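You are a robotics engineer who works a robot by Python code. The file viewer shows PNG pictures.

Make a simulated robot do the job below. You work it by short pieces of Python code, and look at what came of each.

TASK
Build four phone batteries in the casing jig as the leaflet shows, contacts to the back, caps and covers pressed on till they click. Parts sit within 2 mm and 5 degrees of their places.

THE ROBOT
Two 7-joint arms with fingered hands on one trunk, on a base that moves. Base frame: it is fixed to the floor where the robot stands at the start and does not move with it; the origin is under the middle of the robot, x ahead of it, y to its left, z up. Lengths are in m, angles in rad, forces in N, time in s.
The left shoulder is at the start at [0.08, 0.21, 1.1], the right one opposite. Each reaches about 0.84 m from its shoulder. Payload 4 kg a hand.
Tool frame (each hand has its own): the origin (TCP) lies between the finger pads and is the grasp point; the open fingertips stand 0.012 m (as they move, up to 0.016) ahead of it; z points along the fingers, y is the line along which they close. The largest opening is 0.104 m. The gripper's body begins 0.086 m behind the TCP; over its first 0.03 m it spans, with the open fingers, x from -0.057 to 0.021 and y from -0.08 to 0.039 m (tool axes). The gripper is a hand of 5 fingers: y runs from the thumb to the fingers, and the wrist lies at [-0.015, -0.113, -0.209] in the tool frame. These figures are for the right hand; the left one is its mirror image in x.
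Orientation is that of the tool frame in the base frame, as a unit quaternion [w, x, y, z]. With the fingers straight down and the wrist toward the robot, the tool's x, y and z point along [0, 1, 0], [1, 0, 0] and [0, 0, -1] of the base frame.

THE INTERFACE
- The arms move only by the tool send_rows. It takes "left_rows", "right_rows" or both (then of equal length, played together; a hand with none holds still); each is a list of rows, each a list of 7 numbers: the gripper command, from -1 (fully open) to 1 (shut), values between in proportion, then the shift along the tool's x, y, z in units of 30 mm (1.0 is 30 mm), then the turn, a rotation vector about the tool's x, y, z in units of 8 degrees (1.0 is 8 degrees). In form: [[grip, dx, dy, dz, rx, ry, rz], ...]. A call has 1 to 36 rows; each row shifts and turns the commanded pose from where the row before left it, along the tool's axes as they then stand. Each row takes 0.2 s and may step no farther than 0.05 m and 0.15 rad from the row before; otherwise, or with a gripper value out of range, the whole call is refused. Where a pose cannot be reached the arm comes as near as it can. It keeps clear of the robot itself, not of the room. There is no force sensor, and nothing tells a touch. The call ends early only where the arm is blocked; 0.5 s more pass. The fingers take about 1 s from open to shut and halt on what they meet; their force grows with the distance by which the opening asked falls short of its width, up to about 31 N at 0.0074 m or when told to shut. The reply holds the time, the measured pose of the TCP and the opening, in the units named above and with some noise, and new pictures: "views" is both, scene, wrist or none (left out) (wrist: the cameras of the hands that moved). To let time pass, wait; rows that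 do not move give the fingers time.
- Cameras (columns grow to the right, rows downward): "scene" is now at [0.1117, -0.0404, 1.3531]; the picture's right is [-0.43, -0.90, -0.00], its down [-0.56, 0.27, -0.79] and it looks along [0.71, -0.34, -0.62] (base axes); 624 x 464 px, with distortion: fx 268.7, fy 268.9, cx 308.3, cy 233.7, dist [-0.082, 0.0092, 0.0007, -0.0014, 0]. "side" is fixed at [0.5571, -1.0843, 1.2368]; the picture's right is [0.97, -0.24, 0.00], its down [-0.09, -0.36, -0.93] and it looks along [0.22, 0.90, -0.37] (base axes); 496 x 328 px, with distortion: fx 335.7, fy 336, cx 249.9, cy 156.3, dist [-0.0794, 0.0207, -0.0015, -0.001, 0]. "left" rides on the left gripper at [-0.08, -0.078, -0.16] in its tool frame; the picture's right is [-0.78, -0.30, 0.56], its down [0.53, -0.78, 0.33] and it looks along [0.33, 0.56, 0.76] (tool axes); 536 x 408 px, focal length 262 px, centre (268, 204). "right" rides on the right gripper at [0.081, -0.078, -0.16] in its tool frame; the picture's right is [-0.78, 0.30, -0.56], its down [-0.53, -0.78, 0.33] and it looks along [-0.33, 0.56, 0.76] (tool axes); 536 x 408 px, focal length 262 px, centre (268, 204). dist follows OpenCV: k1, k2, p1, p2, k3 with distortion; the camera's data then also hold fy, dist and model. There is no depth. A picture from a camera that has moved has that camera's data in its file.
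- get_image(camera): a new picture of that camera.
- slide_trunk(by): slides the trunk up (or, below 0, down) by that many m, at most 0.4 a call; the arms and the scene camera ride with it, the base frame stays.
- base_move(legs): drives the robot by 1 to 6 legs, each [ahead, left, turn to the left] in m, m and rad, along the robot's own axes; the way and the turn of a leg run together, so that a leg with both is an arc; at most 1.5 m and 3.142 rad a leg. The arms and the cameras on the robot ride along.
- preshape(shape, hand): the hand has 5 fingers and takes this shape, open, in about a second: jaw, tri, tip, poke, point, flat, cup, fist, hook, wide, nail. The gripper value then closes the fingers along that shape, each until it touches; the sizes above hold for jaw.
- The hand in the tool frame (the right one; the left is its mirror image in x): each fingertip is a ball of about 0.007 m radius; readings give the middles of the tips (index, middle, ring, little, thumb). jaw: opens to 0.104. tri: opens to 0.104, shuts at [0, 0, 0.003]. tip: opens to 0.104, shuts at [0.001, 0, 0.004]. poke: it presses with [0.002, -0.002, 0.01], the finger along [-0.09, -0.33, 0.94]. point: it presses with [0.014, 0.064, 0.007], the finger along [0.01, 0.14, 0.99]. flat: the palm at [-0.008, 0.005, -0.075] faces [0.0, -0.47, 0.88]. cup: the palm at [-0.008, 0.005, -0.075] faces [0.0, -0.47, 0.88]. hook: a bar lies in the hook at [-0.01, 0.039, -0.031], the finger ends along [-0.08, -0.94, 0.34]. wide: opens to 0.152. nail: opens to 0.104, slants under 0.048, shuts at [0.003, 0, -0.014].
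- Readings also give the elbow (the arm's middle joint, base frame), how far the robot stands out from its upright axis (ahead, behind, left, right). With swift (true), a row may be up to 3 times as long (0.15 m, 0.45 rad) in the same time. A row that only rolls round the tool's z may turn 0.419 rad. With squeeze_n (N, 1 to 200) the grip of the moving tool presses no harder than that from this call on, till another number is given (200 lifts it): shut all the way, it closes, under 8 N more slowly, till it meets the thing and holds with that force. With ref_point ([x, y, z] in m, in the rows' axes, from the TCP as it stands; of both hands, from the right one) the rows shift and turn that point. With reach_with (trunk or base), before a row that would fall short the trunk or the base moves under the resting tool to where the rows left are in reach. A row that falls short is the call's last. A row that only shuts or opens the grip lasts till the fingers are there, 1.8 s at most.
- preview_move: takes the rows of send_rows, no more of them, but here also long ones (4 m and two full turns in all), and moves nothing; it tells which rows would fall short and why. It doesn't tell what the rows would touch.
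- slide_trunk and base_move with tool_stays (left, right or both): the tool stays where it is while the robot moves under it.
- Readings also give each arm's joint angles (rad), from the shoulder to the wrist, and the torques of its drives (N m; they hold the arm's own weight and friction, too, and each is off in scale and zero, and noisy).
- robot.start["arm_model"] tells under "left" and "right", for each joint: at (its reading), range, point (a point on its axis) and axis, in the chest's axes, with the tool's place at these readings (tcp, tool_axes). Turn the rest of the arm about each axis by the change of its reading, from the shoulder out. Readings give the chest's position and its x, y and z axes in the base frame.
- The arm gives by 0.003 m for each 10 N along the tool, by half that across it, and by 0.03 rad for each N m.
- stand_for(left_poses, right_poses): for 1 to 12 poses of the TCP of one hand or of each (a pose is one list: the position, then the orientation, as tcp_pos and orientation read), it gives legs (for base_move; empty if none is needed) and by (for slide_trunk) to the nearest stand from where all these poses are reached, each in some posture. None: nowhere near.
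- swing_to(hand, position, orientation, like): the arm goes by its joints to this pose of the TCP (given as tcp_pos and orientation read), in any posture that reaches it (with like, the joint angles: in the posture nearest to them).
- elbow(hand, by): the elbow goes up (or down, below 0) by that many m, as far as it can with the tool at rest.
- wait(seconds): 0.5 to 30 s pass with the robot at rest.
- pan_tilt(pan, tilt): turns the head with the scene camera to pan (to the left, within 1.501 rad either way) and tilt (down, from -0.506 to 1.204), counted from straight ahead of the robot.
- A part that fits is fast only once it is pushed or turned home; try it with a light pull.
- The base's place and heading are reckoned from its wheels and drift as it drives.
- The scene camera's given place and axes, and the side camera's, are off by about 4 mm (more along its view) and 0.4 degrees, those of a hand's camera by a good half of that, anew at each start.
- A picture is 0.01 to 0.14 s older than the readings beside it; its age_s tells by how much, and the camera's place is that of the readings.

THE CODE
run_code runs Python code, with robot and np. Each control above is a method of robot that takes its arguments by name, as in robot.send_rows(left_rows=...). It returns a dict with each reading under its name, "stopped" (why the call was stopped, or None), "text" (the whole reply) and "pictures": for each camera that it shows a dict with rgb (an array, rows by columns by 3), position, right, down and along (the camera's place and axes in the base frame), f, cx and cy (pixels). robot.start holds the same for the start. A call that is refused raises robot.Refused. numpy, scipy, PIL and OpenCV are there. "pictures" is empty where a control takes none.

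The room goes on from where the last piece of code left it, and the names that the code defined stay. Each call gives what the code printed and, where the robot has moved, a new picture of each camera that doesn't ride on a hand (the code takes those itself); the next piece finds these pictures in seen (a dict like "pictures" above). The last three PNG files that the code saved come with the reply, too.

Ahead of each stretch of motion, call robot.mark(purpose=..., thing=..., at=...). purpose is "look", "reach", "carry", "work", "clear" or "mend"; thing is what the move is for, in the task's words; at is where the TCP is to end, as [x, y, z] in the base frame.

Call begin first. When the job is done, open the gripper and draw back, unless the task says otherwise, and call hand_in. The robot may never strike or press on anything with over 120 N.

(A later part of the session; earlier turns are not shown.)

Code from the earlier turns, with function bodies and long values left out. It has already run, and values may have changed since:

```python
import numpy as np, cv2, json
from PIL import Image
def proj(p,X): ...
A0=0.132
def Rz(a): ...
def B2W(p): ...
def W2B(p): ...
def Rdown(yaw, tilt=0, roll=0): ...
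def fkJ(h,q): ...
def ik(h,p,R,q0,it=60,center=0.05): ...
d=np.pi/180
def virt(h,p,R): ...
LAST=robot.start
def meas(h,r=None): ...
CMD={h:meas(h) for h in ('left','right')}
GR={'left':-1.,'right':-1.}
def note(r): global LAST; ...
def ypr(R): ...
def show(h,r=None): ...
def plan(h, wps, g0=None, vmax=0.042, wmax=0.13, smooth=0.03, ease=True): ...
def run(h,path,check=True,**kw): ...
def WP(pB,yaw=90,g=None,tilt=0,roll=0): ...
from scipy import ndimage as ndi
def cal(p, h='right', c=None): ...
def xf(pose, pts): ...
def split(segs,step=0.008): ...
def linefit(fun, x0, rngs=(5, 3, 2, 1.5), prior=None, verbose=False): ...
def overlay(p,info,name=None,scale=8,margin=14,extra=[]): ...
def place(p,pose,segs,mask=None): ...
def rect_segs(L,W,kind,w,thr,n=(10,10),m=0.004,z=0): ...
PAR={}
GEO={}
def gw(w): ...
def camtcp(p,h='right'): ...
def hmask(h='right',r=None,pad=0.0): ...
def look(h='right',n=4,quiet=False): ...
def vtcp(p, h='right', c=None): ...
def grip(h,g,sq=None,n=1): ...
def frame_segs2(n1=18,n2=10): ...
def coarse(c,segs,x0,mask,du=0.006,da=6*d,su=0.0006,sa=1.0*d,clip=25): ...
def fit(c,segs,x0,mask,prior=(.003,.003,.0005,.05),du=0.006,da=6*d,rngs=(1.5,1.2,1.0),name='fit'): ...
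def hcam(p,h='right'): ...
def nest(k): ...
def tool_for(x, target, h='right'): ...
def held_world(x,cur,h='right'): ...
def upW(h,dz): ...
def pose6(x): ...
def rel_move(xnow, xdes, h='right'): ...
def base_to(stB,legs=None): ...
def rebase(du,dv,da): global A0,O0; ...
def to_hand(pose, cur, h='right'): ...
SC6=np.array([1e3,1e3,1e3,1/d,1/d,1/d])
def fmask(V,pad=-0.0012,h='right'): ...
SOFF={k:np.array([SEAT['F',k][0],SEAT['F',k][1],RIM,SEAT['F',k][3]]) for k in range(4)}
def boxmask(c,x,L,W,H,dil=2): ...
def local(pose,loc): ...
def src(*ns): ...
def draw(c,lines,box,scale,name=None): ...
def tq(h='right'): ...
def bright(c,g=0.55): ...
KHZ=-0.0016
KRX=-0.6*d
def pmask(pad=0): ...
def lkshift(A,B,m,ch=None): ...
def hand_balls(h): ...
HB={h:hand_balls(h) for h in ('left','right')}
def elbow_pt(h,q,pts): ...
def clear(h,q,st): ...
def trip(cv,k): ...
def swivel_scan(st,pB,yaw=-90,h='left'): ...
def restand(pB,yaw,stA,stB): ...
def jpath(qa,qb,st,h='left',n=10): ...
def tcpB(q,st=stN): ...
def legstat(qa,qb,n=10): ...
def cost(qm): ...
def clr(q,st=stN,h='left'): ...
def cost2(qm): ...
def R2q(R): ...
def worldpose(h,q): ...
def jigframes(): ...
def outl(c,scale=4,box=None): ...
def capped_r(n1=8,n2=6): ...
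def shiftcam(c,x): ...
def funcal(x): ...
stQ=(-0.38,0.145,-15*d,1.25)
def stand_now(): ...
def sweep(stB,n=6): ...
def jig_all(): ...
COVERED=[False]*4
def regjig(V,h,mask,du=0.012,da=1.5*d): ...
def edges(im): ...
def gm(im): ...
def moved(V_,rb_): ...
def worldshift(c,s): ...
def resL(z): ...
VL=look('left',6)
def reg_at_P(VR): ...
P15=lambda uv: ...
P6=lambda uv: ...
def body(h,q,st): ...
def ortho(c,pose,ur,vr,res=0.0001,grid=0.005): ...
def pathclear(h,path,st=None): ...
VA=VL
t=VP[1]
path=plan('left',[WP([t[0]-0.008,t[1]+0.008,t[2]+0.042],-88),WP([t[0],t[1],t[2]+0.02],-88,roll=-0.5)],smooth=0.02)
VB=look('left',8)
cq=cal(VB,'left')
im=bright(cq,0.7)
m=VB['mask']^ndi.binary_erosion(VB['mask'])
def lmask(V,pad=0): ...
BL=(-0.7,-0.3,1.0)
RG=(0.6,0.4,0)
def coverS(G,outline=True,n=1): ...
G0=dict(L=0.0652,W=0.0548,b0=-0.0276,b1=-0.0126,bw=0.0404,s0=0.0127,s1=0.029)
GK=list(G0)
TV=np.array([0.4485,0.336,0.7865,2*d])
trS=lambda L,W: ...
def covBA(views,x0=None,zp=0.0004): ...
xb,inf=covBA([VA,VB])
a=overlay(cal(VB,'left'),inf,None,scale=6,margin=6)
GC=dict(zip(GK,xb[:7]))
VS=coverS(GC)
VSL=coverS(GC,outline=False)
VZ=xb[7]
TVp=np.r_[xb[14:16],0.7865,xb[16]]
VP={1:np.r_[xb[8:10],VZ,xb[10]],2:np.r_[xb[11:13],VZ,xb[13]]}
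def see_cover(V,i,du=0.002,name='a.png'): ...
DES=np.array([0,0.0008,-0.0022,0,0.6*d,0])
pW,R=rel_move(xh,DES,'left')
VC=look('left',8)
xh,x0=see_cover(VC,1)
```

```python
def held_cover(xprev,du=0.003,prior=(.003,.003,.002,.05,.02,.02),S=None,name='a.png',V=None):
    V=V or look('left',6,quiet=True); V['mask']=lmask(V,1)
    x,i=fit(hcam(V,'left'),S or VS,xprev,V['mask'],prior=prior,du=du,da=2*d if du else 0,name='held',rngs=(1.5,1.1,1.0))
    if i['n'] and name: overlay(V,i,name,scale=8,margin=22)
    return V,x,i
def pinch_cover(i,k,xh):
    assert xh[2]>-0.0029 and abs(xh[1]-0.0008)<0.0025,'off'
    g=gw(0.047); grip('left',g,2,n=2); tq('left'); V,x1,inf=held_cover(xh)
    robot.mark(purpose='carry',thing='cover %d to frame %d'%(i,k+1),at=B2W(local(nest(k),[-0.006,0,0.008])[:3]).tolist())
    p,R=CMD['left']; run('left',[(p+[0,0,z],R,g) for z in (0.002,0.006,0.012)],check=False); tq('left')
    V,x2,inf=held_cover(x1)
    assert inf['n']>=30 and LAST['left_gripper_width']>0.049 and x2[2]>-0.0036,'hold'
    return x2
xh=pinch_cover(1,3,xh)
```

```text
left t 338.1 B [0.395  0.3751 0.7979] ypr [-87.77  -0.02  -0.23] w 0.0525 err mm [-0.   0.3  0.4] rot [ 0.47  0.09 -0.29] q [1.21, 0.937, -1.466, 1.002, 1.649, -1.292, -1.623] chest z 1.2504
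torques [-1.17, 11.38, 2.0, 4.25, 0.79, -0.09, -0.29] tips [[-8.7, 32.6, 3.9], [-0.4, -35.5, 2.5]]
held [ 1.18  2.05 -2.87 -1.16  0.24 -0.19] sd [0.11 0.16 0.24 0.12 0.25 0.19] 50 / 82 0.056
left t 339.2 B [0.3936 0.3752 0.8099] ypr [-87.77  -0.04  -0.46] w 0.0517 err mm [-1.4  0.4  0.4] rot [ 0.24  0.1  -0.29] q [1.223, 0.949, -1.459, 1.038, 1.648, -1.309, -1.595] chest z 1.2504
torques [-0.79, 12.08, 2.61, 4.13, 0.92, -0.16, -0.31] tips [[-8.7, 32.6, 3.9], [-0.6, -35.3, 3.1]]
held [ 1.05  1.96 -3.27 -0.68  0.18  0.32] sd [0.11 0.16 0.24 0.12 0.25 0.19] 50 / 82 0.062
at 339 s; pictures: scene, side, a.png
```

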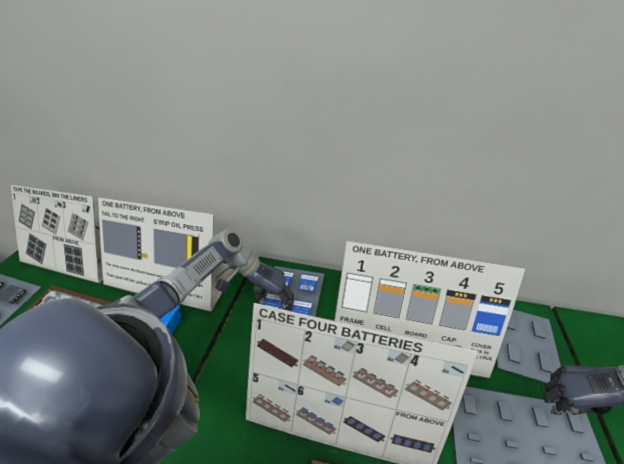

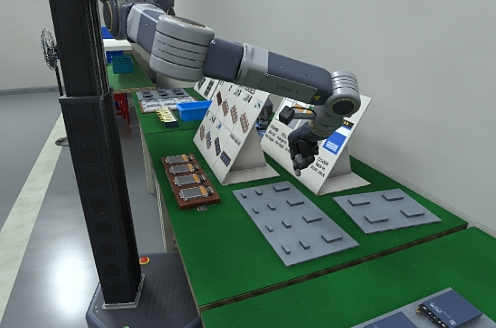

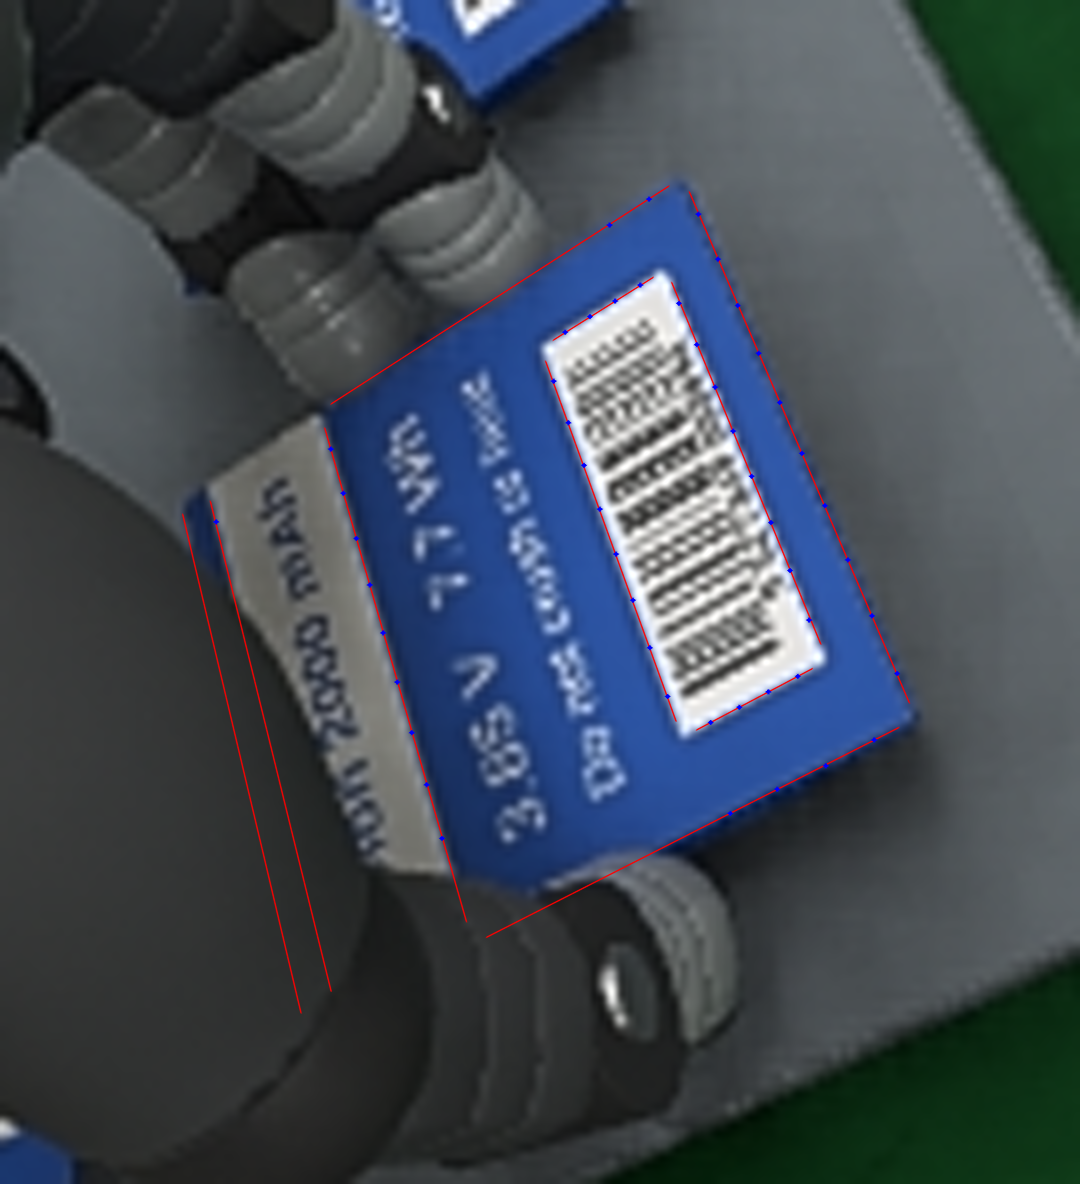

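```python
V1,x1,_=held_cover(xh,du=0,name=None); note(robot.wait(seconds=1.5)); V2,x2,_=held_cover(x1,du=0,name=None)
m=boxmask(hcam(V1,'left'),x1,0.05,0.045,0.0001,0)&~V1['mask']; print('px shift',lkshift(V1,V2,m).round(3),LAST['left_gripper_width']); tq('left')
Image.fromarray(np.hstack([draw(bright(V_,0.55),[],(235,200,345,335),7) for V_ in (V1,V2)])).save('a.png')
```

```text
held [ 1.08  1.92 -3.33 -0.7   0.1   0.26] sd [0.12 0.17 0.25 0.12 0.26 0.21] 49 / 82 0.056
held [ 1.07  1.93 -3.32 -0.68  0.12  0.25] sd [0.12 0.17 0.25 0.12 0.26 0.21] 49 / 82 0.054
px shift [ 0.002 -0.002] 0.0517
torques [-0.94, 12.22, 2.52, 4.34, 0.88, -0.08, -0.27] tips [[-8.7, 32.6, 3.9], [-0.6, -35.3, 3.1]]
at 341 s; pictures: scene, side, a.png
```

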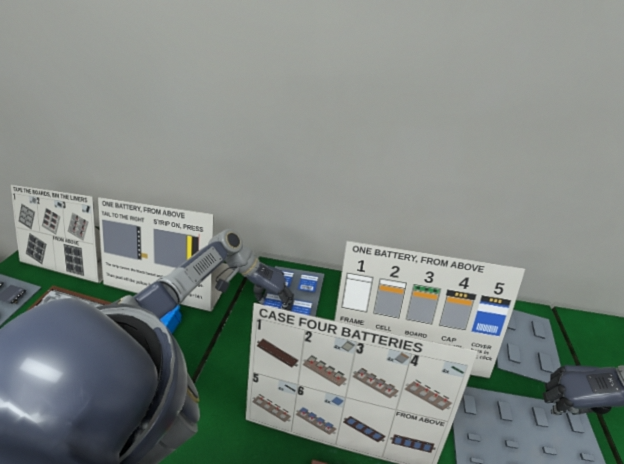

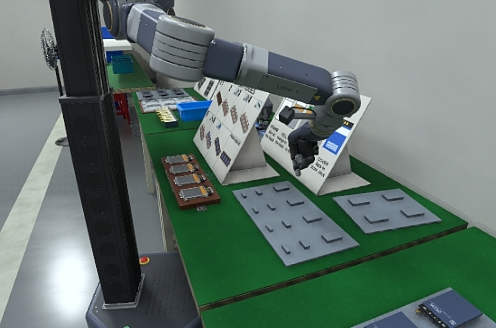

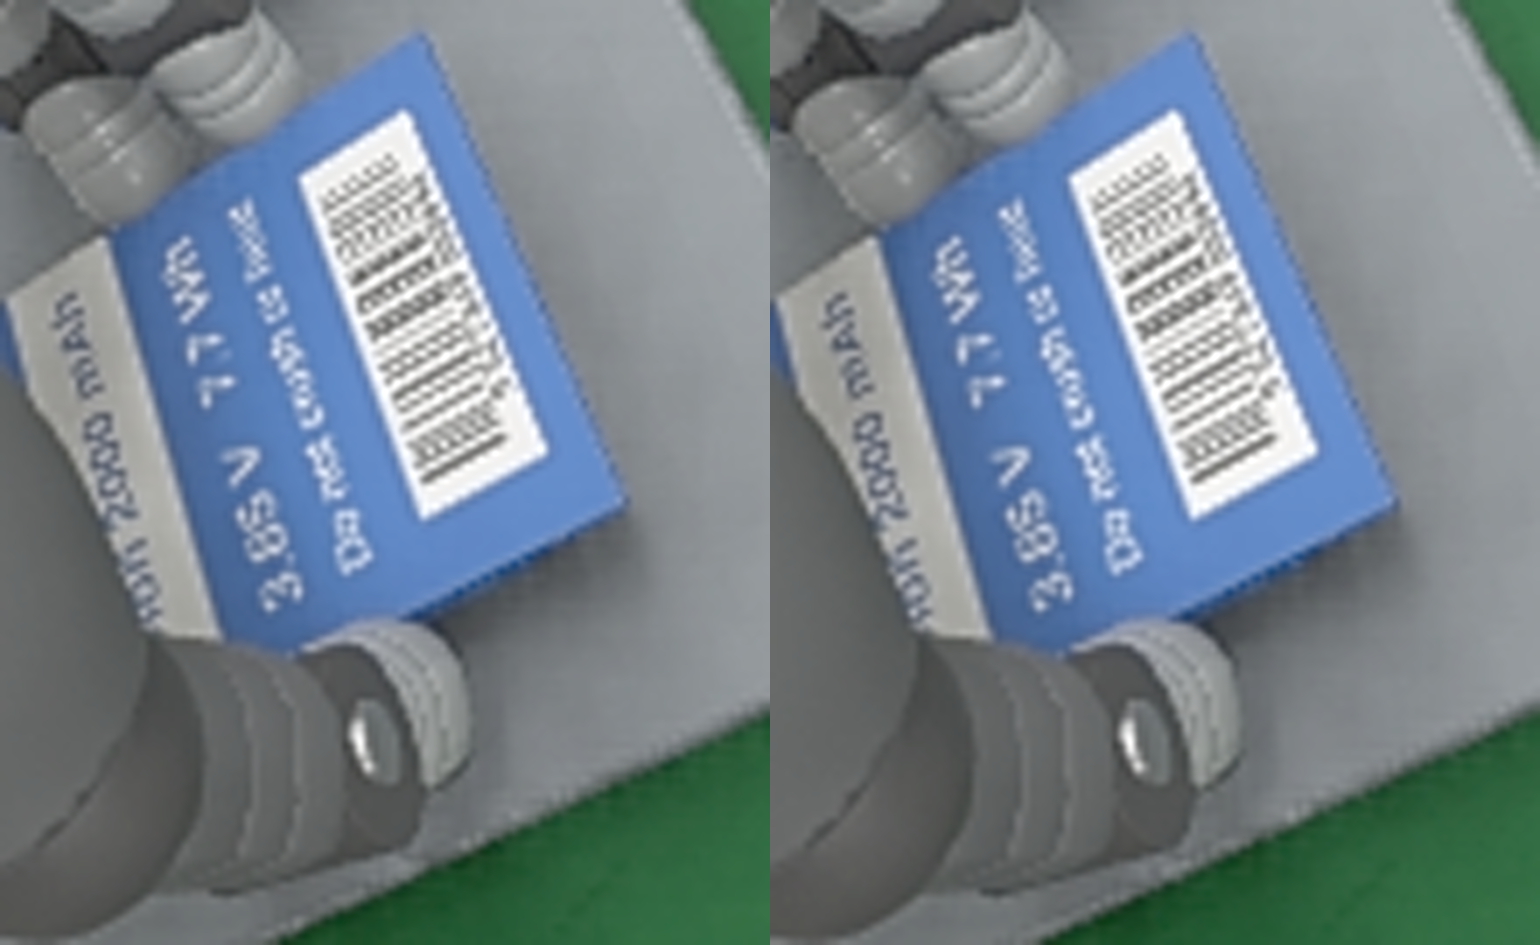

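```python
xh=x2
def out_of_tray(xh,via=[]):
    path=plan('left',[upW('left',0.012)]+via+[WP([0.335,0.447,0.826],-90,roll=-0.5)],smooth=0.015,vmax=0.028)
    assert pathclear('left',path)>0.012; run('left',path)
    V,x,i=held_cover(xh,du=0.001,name=None); assert i['n']>=30 and LAST['left_gripper_width']>0.049 and x[2]>xh[2]-0.0005,'hold'
    s=sweep(stQ); print(s); assert s[0]>0.015
    base_to(stQ); V,x,i=held_cover(x,du=0.001); assert i['n']>=30 and LAST['left_gripper_width']>0.049 and x[2]>xh[2]-0.0005,'hold'
    VR=look('right',6,quiet=True); rb,inf=regjig(VR,'right',pmask(2)); rebase(*rb); print(LAST['time'],np.round(stand_now(),4)); show('left')
    return V,x
V,xh=out_of_tray(xh)
regjig(V,'left',lmask(V,2)|boxmask(hcam(V,'left'),xh,0.067,0.057,0.004,2),du=0.004,da=0.3*d)[0]
```

```text
clearance 0.035 ('wrist', 'L3') joint margin 0.38 end q [ 1.49  0.96 -1.5   1.16  1.64 -1.46 -1.72]
left t 342.8 B [0.3336 0.4473 0.8252] ypr [-90.53  -0.03  -0.46] w 0.0517 err mm [-1.4  0.3 -0.8] rot [ 0.04  0.03 -0.53] q [1.497, 0.976, -1.525, 1.157, 1.662, -1.449, -1.731] chest z 1.2524
held [ 0.7   2.28 -2.61 -0.61  0.33  0.48] sd [0.13 0.19 0.27 0.13 0.28 0.22] 49 / 82 0.09
(np.float64(0.042), 'hand', 'L1', 'left', np.float64(0.83))
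left t 345.2 B [0.0952 0.4485 0.8267] ypr [-90.87   0.32  -0.36] w 0.0514 err mm [-1.4  0.3 -0.8] rot [ 0.05  0.03 -0.53] q [1.503, 0.974, -1.527, 1.164, 1.658, -1.445, -1.731] chest z 1.2513
right t 345.2 B [-0.0264 -0.3011  0.8982] ypr [89.93 -0.24 -0.1 ] w 0.0002 err mm [2.6 2.  0.5] rot [ 0.07 -0.18  0.01] q [1.038, 1.367, -1.794, 1.026, 2.136, -1.475, -1.944] chest z 1.2513
base B [-0.382  0.151  0.   ] -14.970729133637823
held [ 0.77  2.3  -2.56 -0.75  0.35  0.68] sd [0.13 0.19 0.28 0.13 0.28 0.22] 48 / 82 0.075
right jig shift [ 4.55  0.86 -0.66] turn 0.02 209 / 240 0.201
345.2 [-0.3863  0.1506 -0.2617  1.2513]
left t 345.2 B [0.0908 0.4476 0.8267] ypr [-90.89   0.32  -0.36] w 0.0514 err mm [-1.4  0.3 -0.8] rot [ 0.05  0.03 -0.53] q [1.503, 0.974, -1.527, 1.164, 1.658, -1.445, -1.731] chest z 1.2513
left jig shift [-1.08 -0.11  0.87] turn 0.16 54 / 240 0.21
at 345 s; pictures: scene, side, a.png
```

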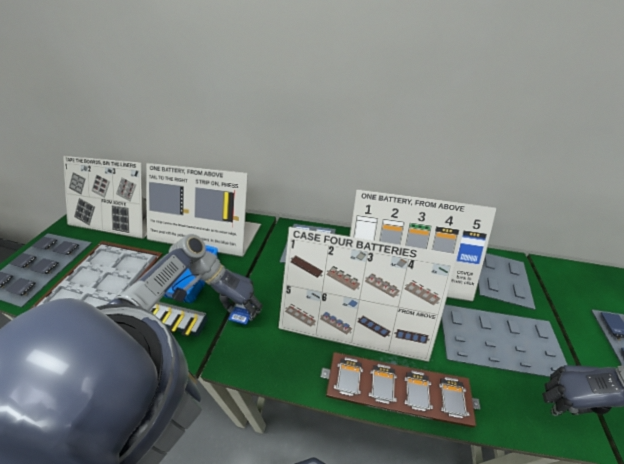

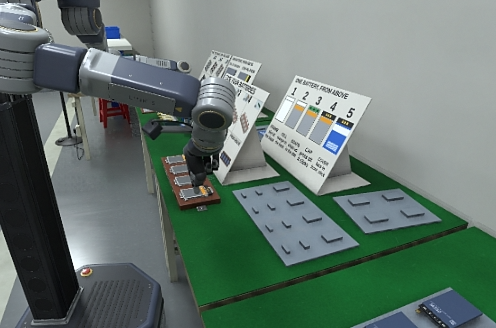

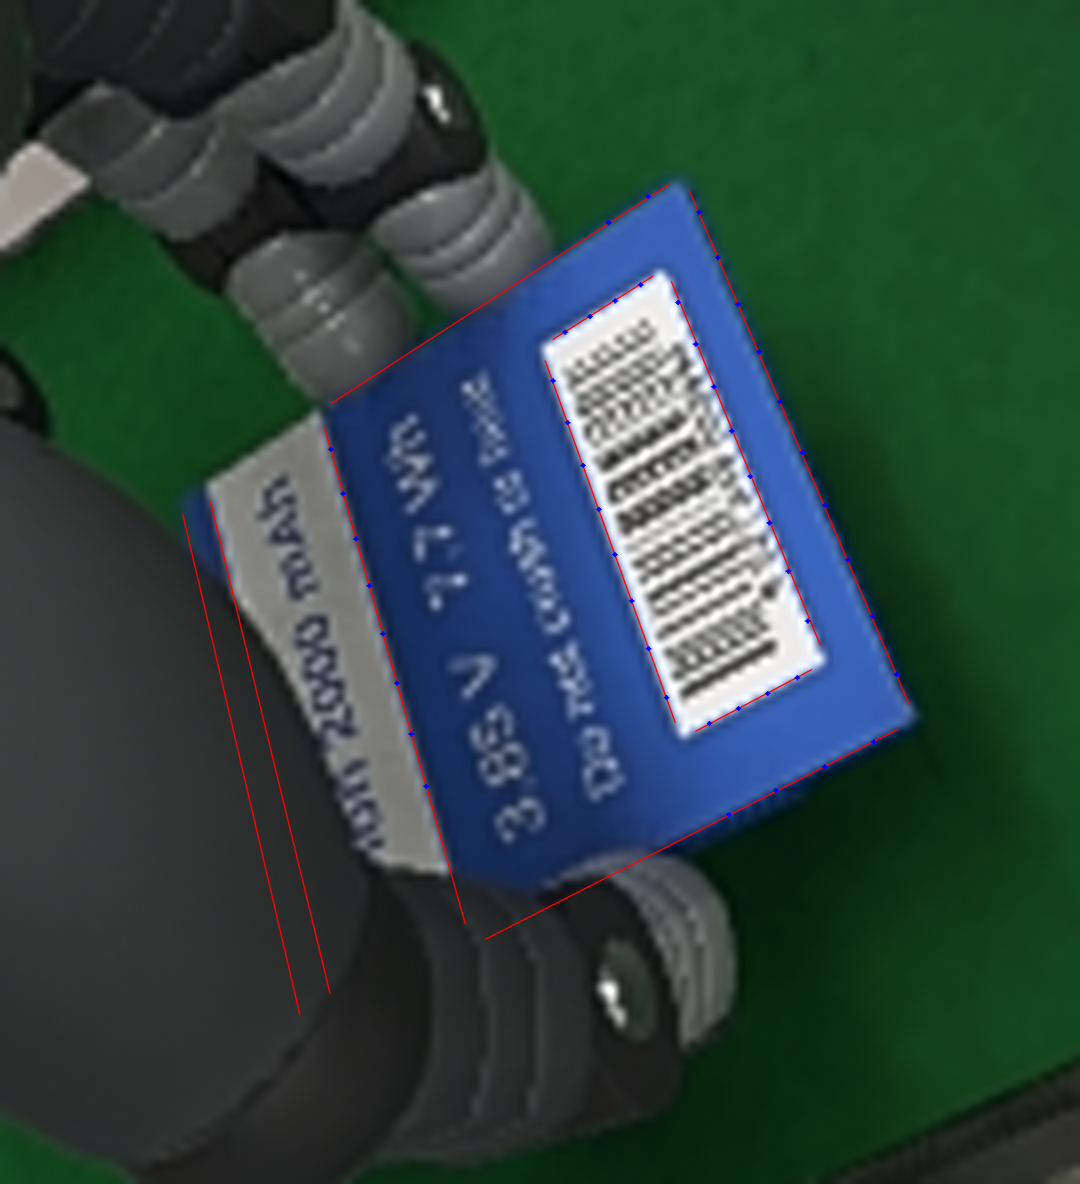

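```python
COVU=-0.0066
def cseat(k): return local(nest(k)+SOFF[k],[COVU,0,0])
def nest_segs(covered=None):
    segs=[]; cov=COVERED if covered is None else covered; S2=[s for s in frame_segs2() if max(s[0][0],s[1][0])<0.0275]
    for pose,S in [(nest(k)+SOFF[k],S2) for k in range(4) if not cov[k]]+[GEO['J'](PAR)]:
        A=W2B(xf(pose,[s[0] for s in S])); B=W2B(xf(pose,[s[1] for s in S])); segs+=[(A[i],B[i])+tuple(s[2:]) for i,s in enumerate(S)]
    return segs
def regcam(V,h,mask,du=0.003,sp=0.0012,sr=0.1*d,near=None):
    c=cal(V,h); cen=W2B(vtcp(c,h)[0]) if near is None else near; segs=[(s[0]-cen,s[1]-cen)+tuple(s[2:]) for s in nest_segs() if abs(s[0][1]-cen[1])<0.14]
    x0=np.r_[cen,0,0,0]; x1=coarse(c,segs,x0,mask,du,0.) if du else x0
    x,info=linefit(lambda x:place(c,x,segs,mask),x1,rngs=(1.3,1.0,0.9),prior=np.array([sp*2,sp*2,sp,3*sr,sr,sr])*0.7)
    M=Rz(A0)@pose6(x).T@Rz(-A0); q=dict(c); q['position']=B2W(cen)+M@(c['position']-B2W(x[:3]))
    for k in ('right','down','along'): q[k]=M@c[k]
    print('regcam',h,((x-x0)*SC6).round(2),'sd',(info['sd'][:3]*1e3).round(2),info['n'],info['rms']); return q,info
def covmask(c,dil=2):
    m=np.zeros((408,536),bool)
    for k in range(4):
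        if COVERED[k]: m|=boxmask(c,cseat(k)+[0,0,0.0022,0],0.066,0.056,0.003,dil)
    return m
def check_cover(k,xh,du=0.0008,zfix=None):
    x0=xh.copy()
    if zfix is not None: x0[2]=zfix
    V,x,i=held_cover(x0,du=du,prior=(.002,.002,.00003,.03,.006,.006),S=VSL,name=None); assert i['n']>=20 and LAST['left_gripper_width']>0.049,'lost'
    mk=lmask(V,2)|boxmask(hcam(V,'left'),x,0.0655,0.0554,0.001,2)|boxmask(hcam(V,'left'),x,0.044,0.0554,0.0038,2)|covmask(cal(V,'left'))
    c,info=regcam(V,'left',mk); cur=vtcp(c,'left'); tgt=cseat(k); w=held_world(x,cur,'left'); e=w-tgt
    M=Rz(-A0)@cur[1]@Rdown(-90*d).T@pose6(x); tilt=np.array([-M[1,2],M[0,2]])
    print('cover - seat',(e*SC6[:4]).round(2),'tilt rx,ry',(tilt/d).round(2),'tcp over rim',round((W2B(cur[0])[2]-tgt[2])*1e3,2),'w',LAST['left_gripper_width'])
    overlay(c,info,'a.png',scale=5,margin=8)
    return V,x,c,w,e,tilt
def to_nest(k,xh,hover=0.013):
    pW,R=tool_for(xh,cseat(k)+[0,0,hover,0],'left'); pW=pW+Rz(A0)@[0.001,0,0]
    path=plan('left',[WP([0.03,0.43,0.827],-90,roll=-0.5),WP([-0.008,0.34,0.827],-90,roll=-0.5),(pW+Rz(A0)@[0,0.012,0.009],R),(pW,R)],smooth=0.02,vmax=0.032)
    assert pathclear('left',path)>0.02; run('left',path)
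xh[2]=-0.0026; V,xh,i=held_cover(xh,du=0.0006,prior=(.002,.002,.00003,.03,.006,.006),S=VSL,name=None)
to_nest(3,xh); V,xh,cV,w,e,tilt=check_cover(3,xh)
VR=look('right',8,quiet=True); cr=cal(VR); u=proj(cr,B2W(w[:3]))[0].astype(int); Image.fromarray(draw(bright(cr,0.7),[],(u[0]-55,u[1]-50,u[0]+55,u[1]+45),10)).save('b.png')
```

```text
held [ 0.81  2.31 -2.6  -0.79  0.43  0.8 ] sd [0.02 0.06 0.02 0.12 0.14 0.12] 32 / 44 0.049
clearance 0.045 ('hand', 'box') joint margin 0.02 end q [-0.07  0.78 -1.21  1.14  0.87 -0.86 -0.26]
left t 350.5 B [-0.0145 -0.1285  0.8155] ypr [-89.63   0.55  -0.38] w 0.0514 err mm [-5.5  2.8 -2.5] rot [ 0.04  0.26 -0.7 ] q [-0.042, 0.78, -1.258, 1.171, 0.873, -0.848, -0.244] chest z 1.2517
held [ 1.    2.51 -2.61 -0.61  0.69  1.03] sd [0.02 0.06 0.02 0.13 0.14 0.12] 32 / 44 0.091
regcam left [-0.51  2.59  0.79  0.15 -0.08  0.01] sd [0.09 0.04 0.22] 73 0.14
cover - seat [-4.47  0.79 10.21 -0.62] tilt rx,ry [0.28 0.44] tcp over rim 12.82 w 0.0514
at 351 s; pictures: scene, side, a.png, b.png
```

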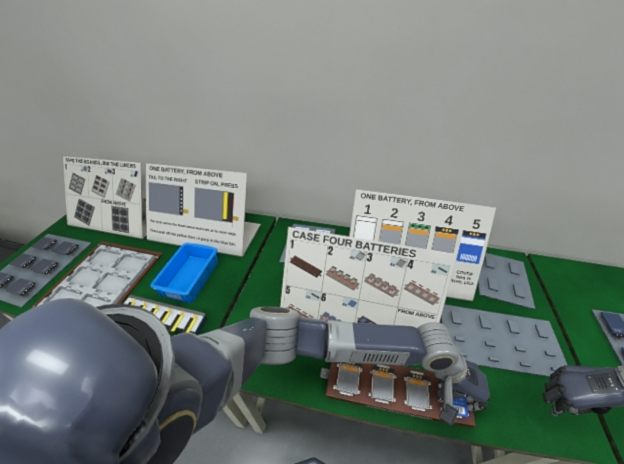

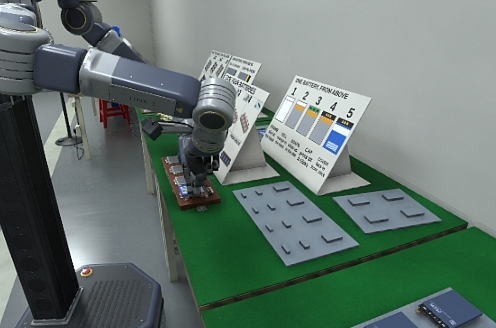

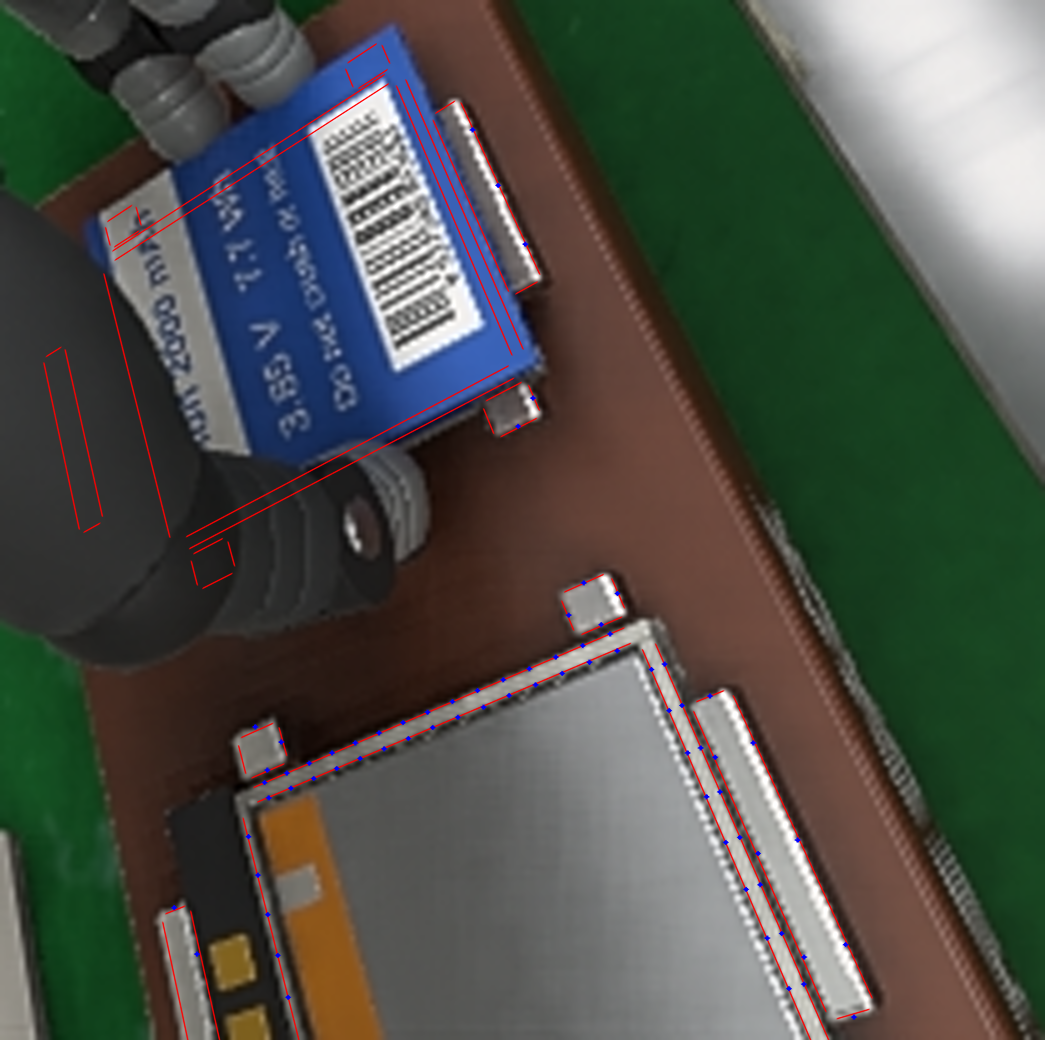

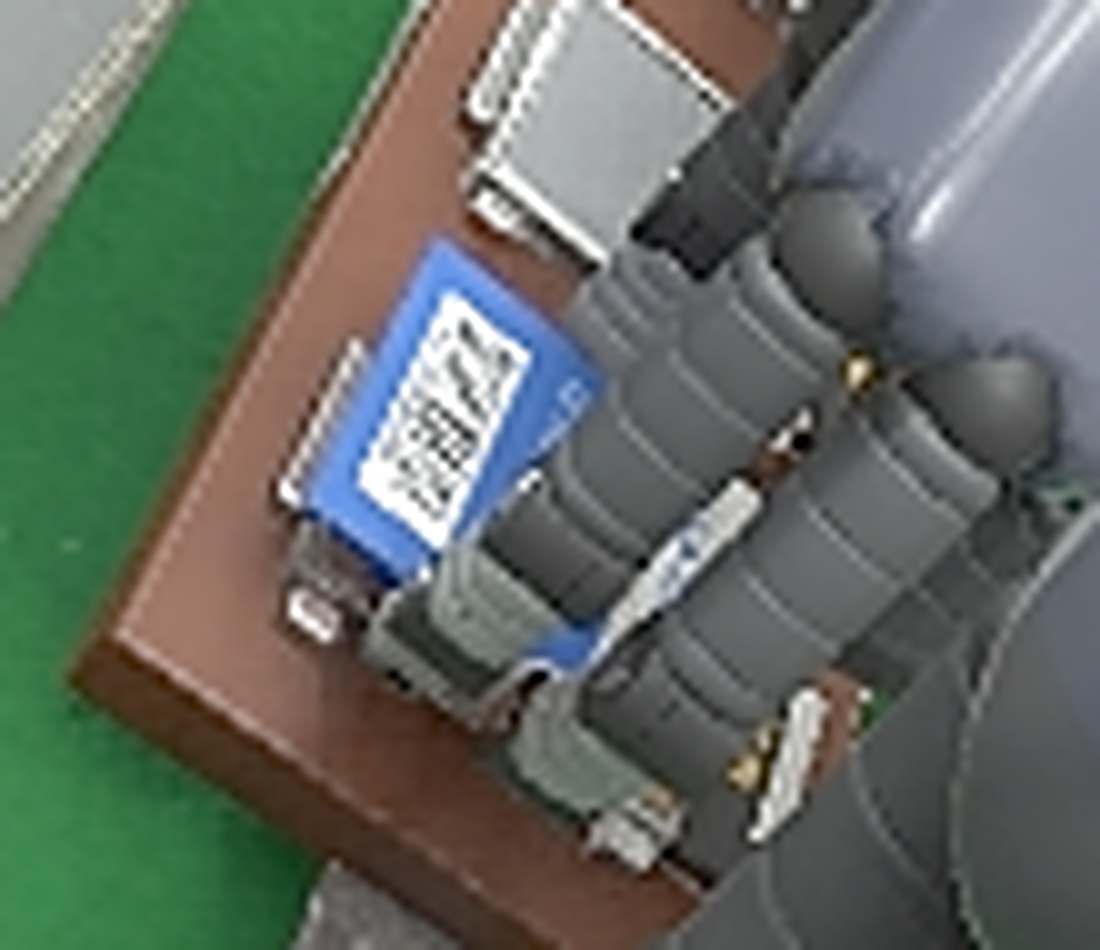

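```python
def balls_mask(c,h,cur,tips,pad=0.002):
    m=np.zeros((408,536),np.uint8); p,R=cur; Bs=[(b[:3],b[3]) for b in HB[h][7:]]
    for t in (tips[0],tips[1]):
        mid=np.array([t[0],0.3*t[1]+0.041,-0.024]); Bs+=[(t+(mid-t)*s,0.008+0.002*s) for s in np.linspace(0,1,5)]+[(mid+(np.array([t[0],0.045,-0.07])-mid)*s,0.0105) for s in np.linspace(0,1,6)]
    t=tips[4]; Bs+=[(t+np.array([0,-0.009,-0.035])*s,0.0095+0.004*s) for s in np.linspace(0,1,6)]
    for X,r in Bs:
        W=p+R@X; dist=(W-c['position'])@c['along']
        if dist>0.05: u=proj(c,W)[0]; cv2.circle(m,(int(round(u[0])),int(round(u[1]))),int(round((r+pad)*262/dist*1.1)),1,-1)
    return m>0
def two_cam(k,V,cV,w,tilt,name='b.png'):
    VR=look('right',8,quiet=True); cur=vtcp(cV,'left'); hm=balls_mask(cal(VR),'left',cur,V['tips'],0.001)|pmask(1)
    cr,inf=regcam(VR,'right',hm|boxmask(cal(VR),w,0.066,0.056,0.004,2)|covmask(cal(VR)),near=cseat(k)[:3]+[0,0.03,0],du=0.002)
    S=coverS(GC); x0=np.r_[w,tilt]; mL_=lmask(V,1)
    x,i=linefit(lambda x:place(cV,x,VSL,mL_)+place(cr,x,S[:24],hm),x0,rngs=(1.5,1.0),prior=np.array([.002,.002,.002,.02,.004,.004]))
    e=x[:4]-cseat(k); print('two cameras: cover - seat',(e*SC6[:4]).round(2),'tilt',(x[4:]/d).round(2),'sd',(i['sd']*SC6).round(2),i['n'],i['rms'])
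    if name: overlay(cr,i,name,scale=12,margin=22)
    return x,e
x2c,e2=two_cam(3,V,cV,w,tilt)
```

```text
regcam right [ 0.27 -0.9  -0.81 -0.03 -0.02 -0.01] sd [0.22 0.78 0.69] 82 0.23
two cameras: cover - seat [-4.71  1.12 10.72 -0.65] tilt [0.33 0.93] sd [0.05 0.08 0.1  0.17 0.17 0.17] 56 0.153
at 351 s; pictures: b.png
```

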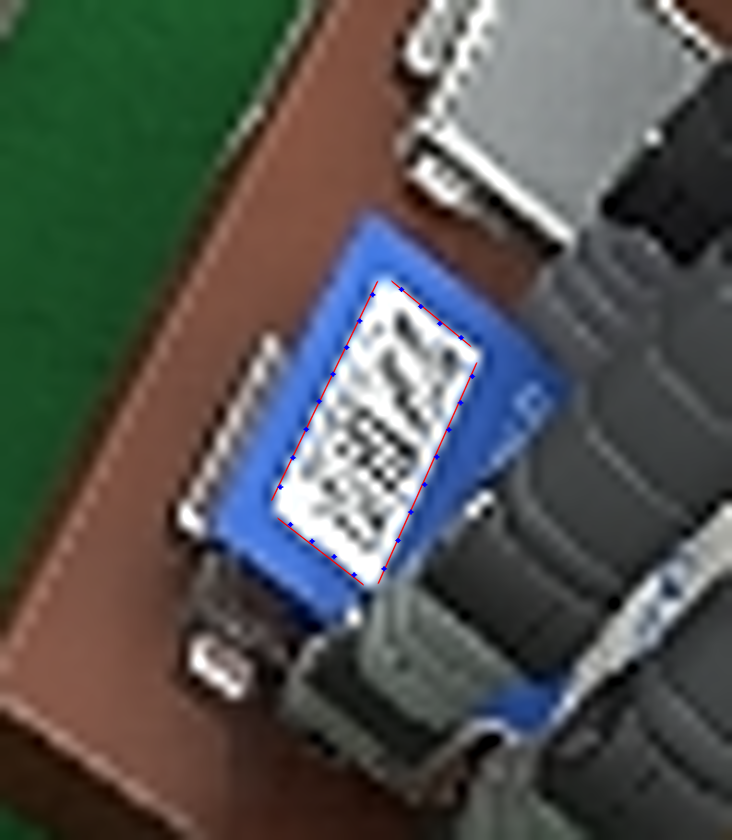

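```python
def sync(h,V=None):
    CMD[h]=meas(h) if V is None else camtcp(V,h)
def fix_cover(w,tilt,e,zt,gain=(1,1,1,1),level=1.0,n=2,h='left'):
    p,R=CMD[h]; M=Rz(A0)@cv2.Rodrigues(np.array([-level*tilt[0],-level*tilt[1],-gain[3]*e[3]]))[0]@Rz(-A0)
    D=Rz(A0)@[-gain[0]*e[0],-gain[1]*e[1],0]; dz=gain[2]*(zt-e[2]); R1=M@R
    fr=[(1,0.35),(1,0.75),(1,1)] if n==3 else [(1,0.45),(1,1)] if n==2 else [(1,1)]
    run(h,[(p+D*a+[0,0,dz*b],R1,GR[h]) for a,b in fr],check=False)
sync('left',V)
em=(e+e2)/2; fix_cover(w,(tilt+x2c[4:])/2,em,0.0058,gain=(0.95,0.8,1,0.9),n=3)
V,xh,cV,w,e,tilt=check_cover(3,xh); x2c,e2=two_cam(3,V,cV,w,tilt)
```

```text
left t 351.5 B [-0.011  -0.1298  0.8113] ypr [-89.05   1.56  -0.69] w 0.0514 err mm [-0.2 -0.9 -0.1] rot [ 0.12 -0.3  -0.05] q [-0.047, 0.777, -1.258, 1.155, 0.852, -0.827, -0.241] chest z 1.2517
held [ 1.    2.53 -2.61 -0.57  0.78  1.09] sd [0.02 0.06 0.02 0.12 0.13 0.12] 32 / 44 0.075
regcam left [-1.98  2.14  0.56  0.08 -0.13  0.08] sd [0.12 0.04 0.28] 76 0.168
cover - seat [ 0.93 -0.39  5.42 -0.04] tilt rx,ry [ 0.13 -0.58] tcp over rim 8.03 w 0.0514
regcam right [ 0.23 -1.35 -0.54  0.01 -0.02 -0.01] sd [0.23 0.95 0.8 ] 87 0.245
two cameras: cover - seat [ 0.51  0.06  6.19 -0.03] tilt [ 0.2  -0.07] sd [0.05 0.08 0.09 0.16 0.17 0.16] 56 0.138
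at 351 s; pictures: scene, side, a.png, b.png
```

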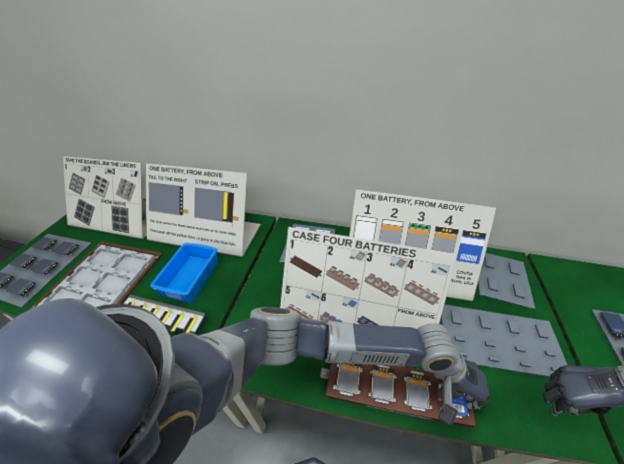

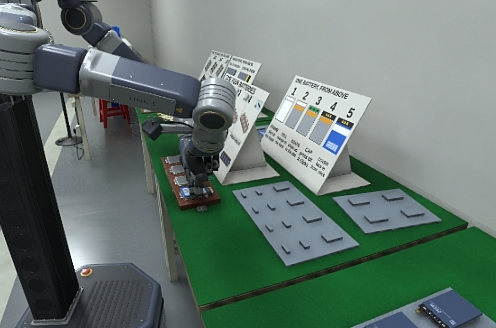

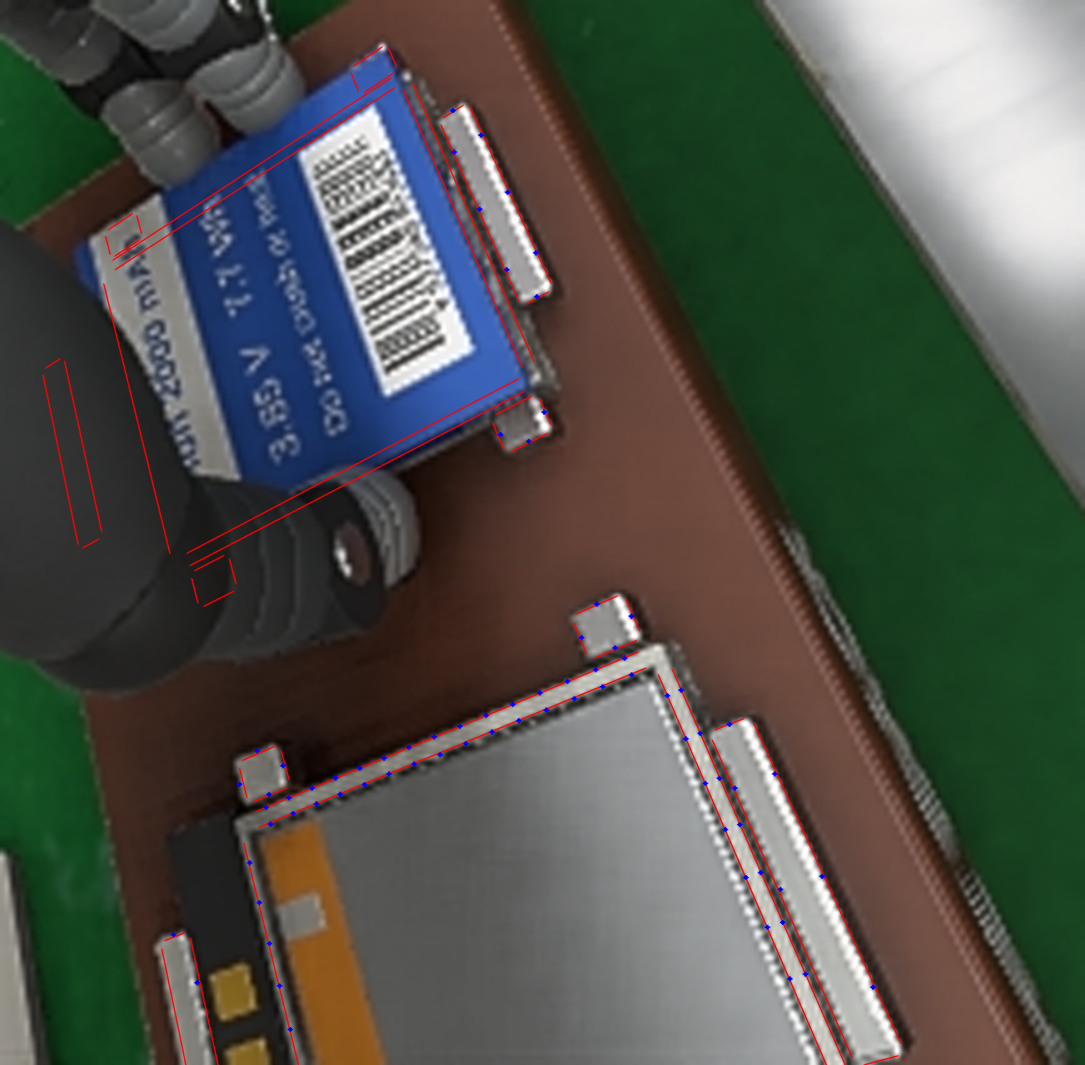

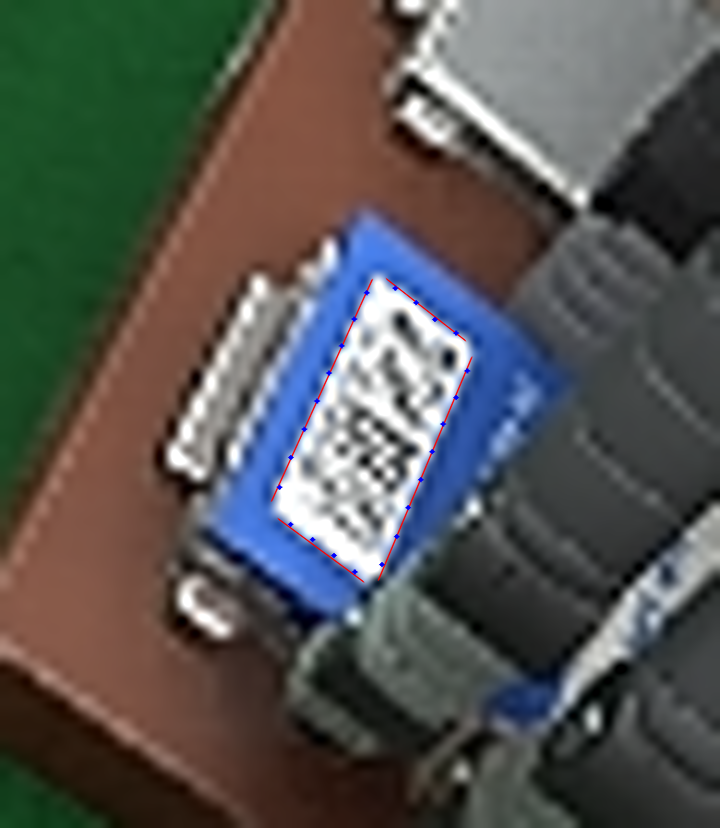

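```python
em=(e+2*e2)/3; fix_cover(w,(tilt+2*x2c[4:])/3,em,0.0037,gain=(0.7,0.6,1,0),level=0,n=2); tq('left')
V,xh,cV,w,e,tilt=check_cover(3,xh); x2c,e2=two_cam(3,V,cV,w,tilt)
```

```text
left t 352.3 B [-0.011  -0.1304  0.8095] ypr [-89.05   1.56  -0.69] w 0.0514 err mm [ 0.2 -1.5  0.4] rot [ 0.12 -0.3  -0.05] q [-0.047, 0.771, -1.26, 1.154, 0.848, -0.822, -0.243] chest z 1.2517
torques [-1.32, 12.26, 2.35, 5.68, 0.27, 0.62, -0.32] tips [[-8.7, 32.6, 3.9], [-0.5, -34.6, 2.9]]
held [ 1.19  2.4  -2.62 -0.55  0.71  2.07] sd [0.02 0.06 0.02 0.13 0.13 0.13] 32 / 44 0.063
regcam left [-1.96  2.03  1.7   0.14 -0.38  0.03] sd [0.07 0.02 0.13] 71 0.142
cover - seat [ 0.15  0.05  2.73 -0.04] tilt rx,ry [0.33 0.48] tcp over rim 5.33 w 0.0514
regcam right [ 0.31 -1.32 -0.49  0.03 -0.02 -0.01] sd [0.21 0.82 0.69] 83 0.213
two cameras: cover - seat [-0.23  0.49  3.44 -0.02] tilt [0.39 1.05] sd [0.05 0.07 0.09 0.15 0.15 0.14] 56 0.133
at 352 s; pictures: scene, side, a.png, b.png
```

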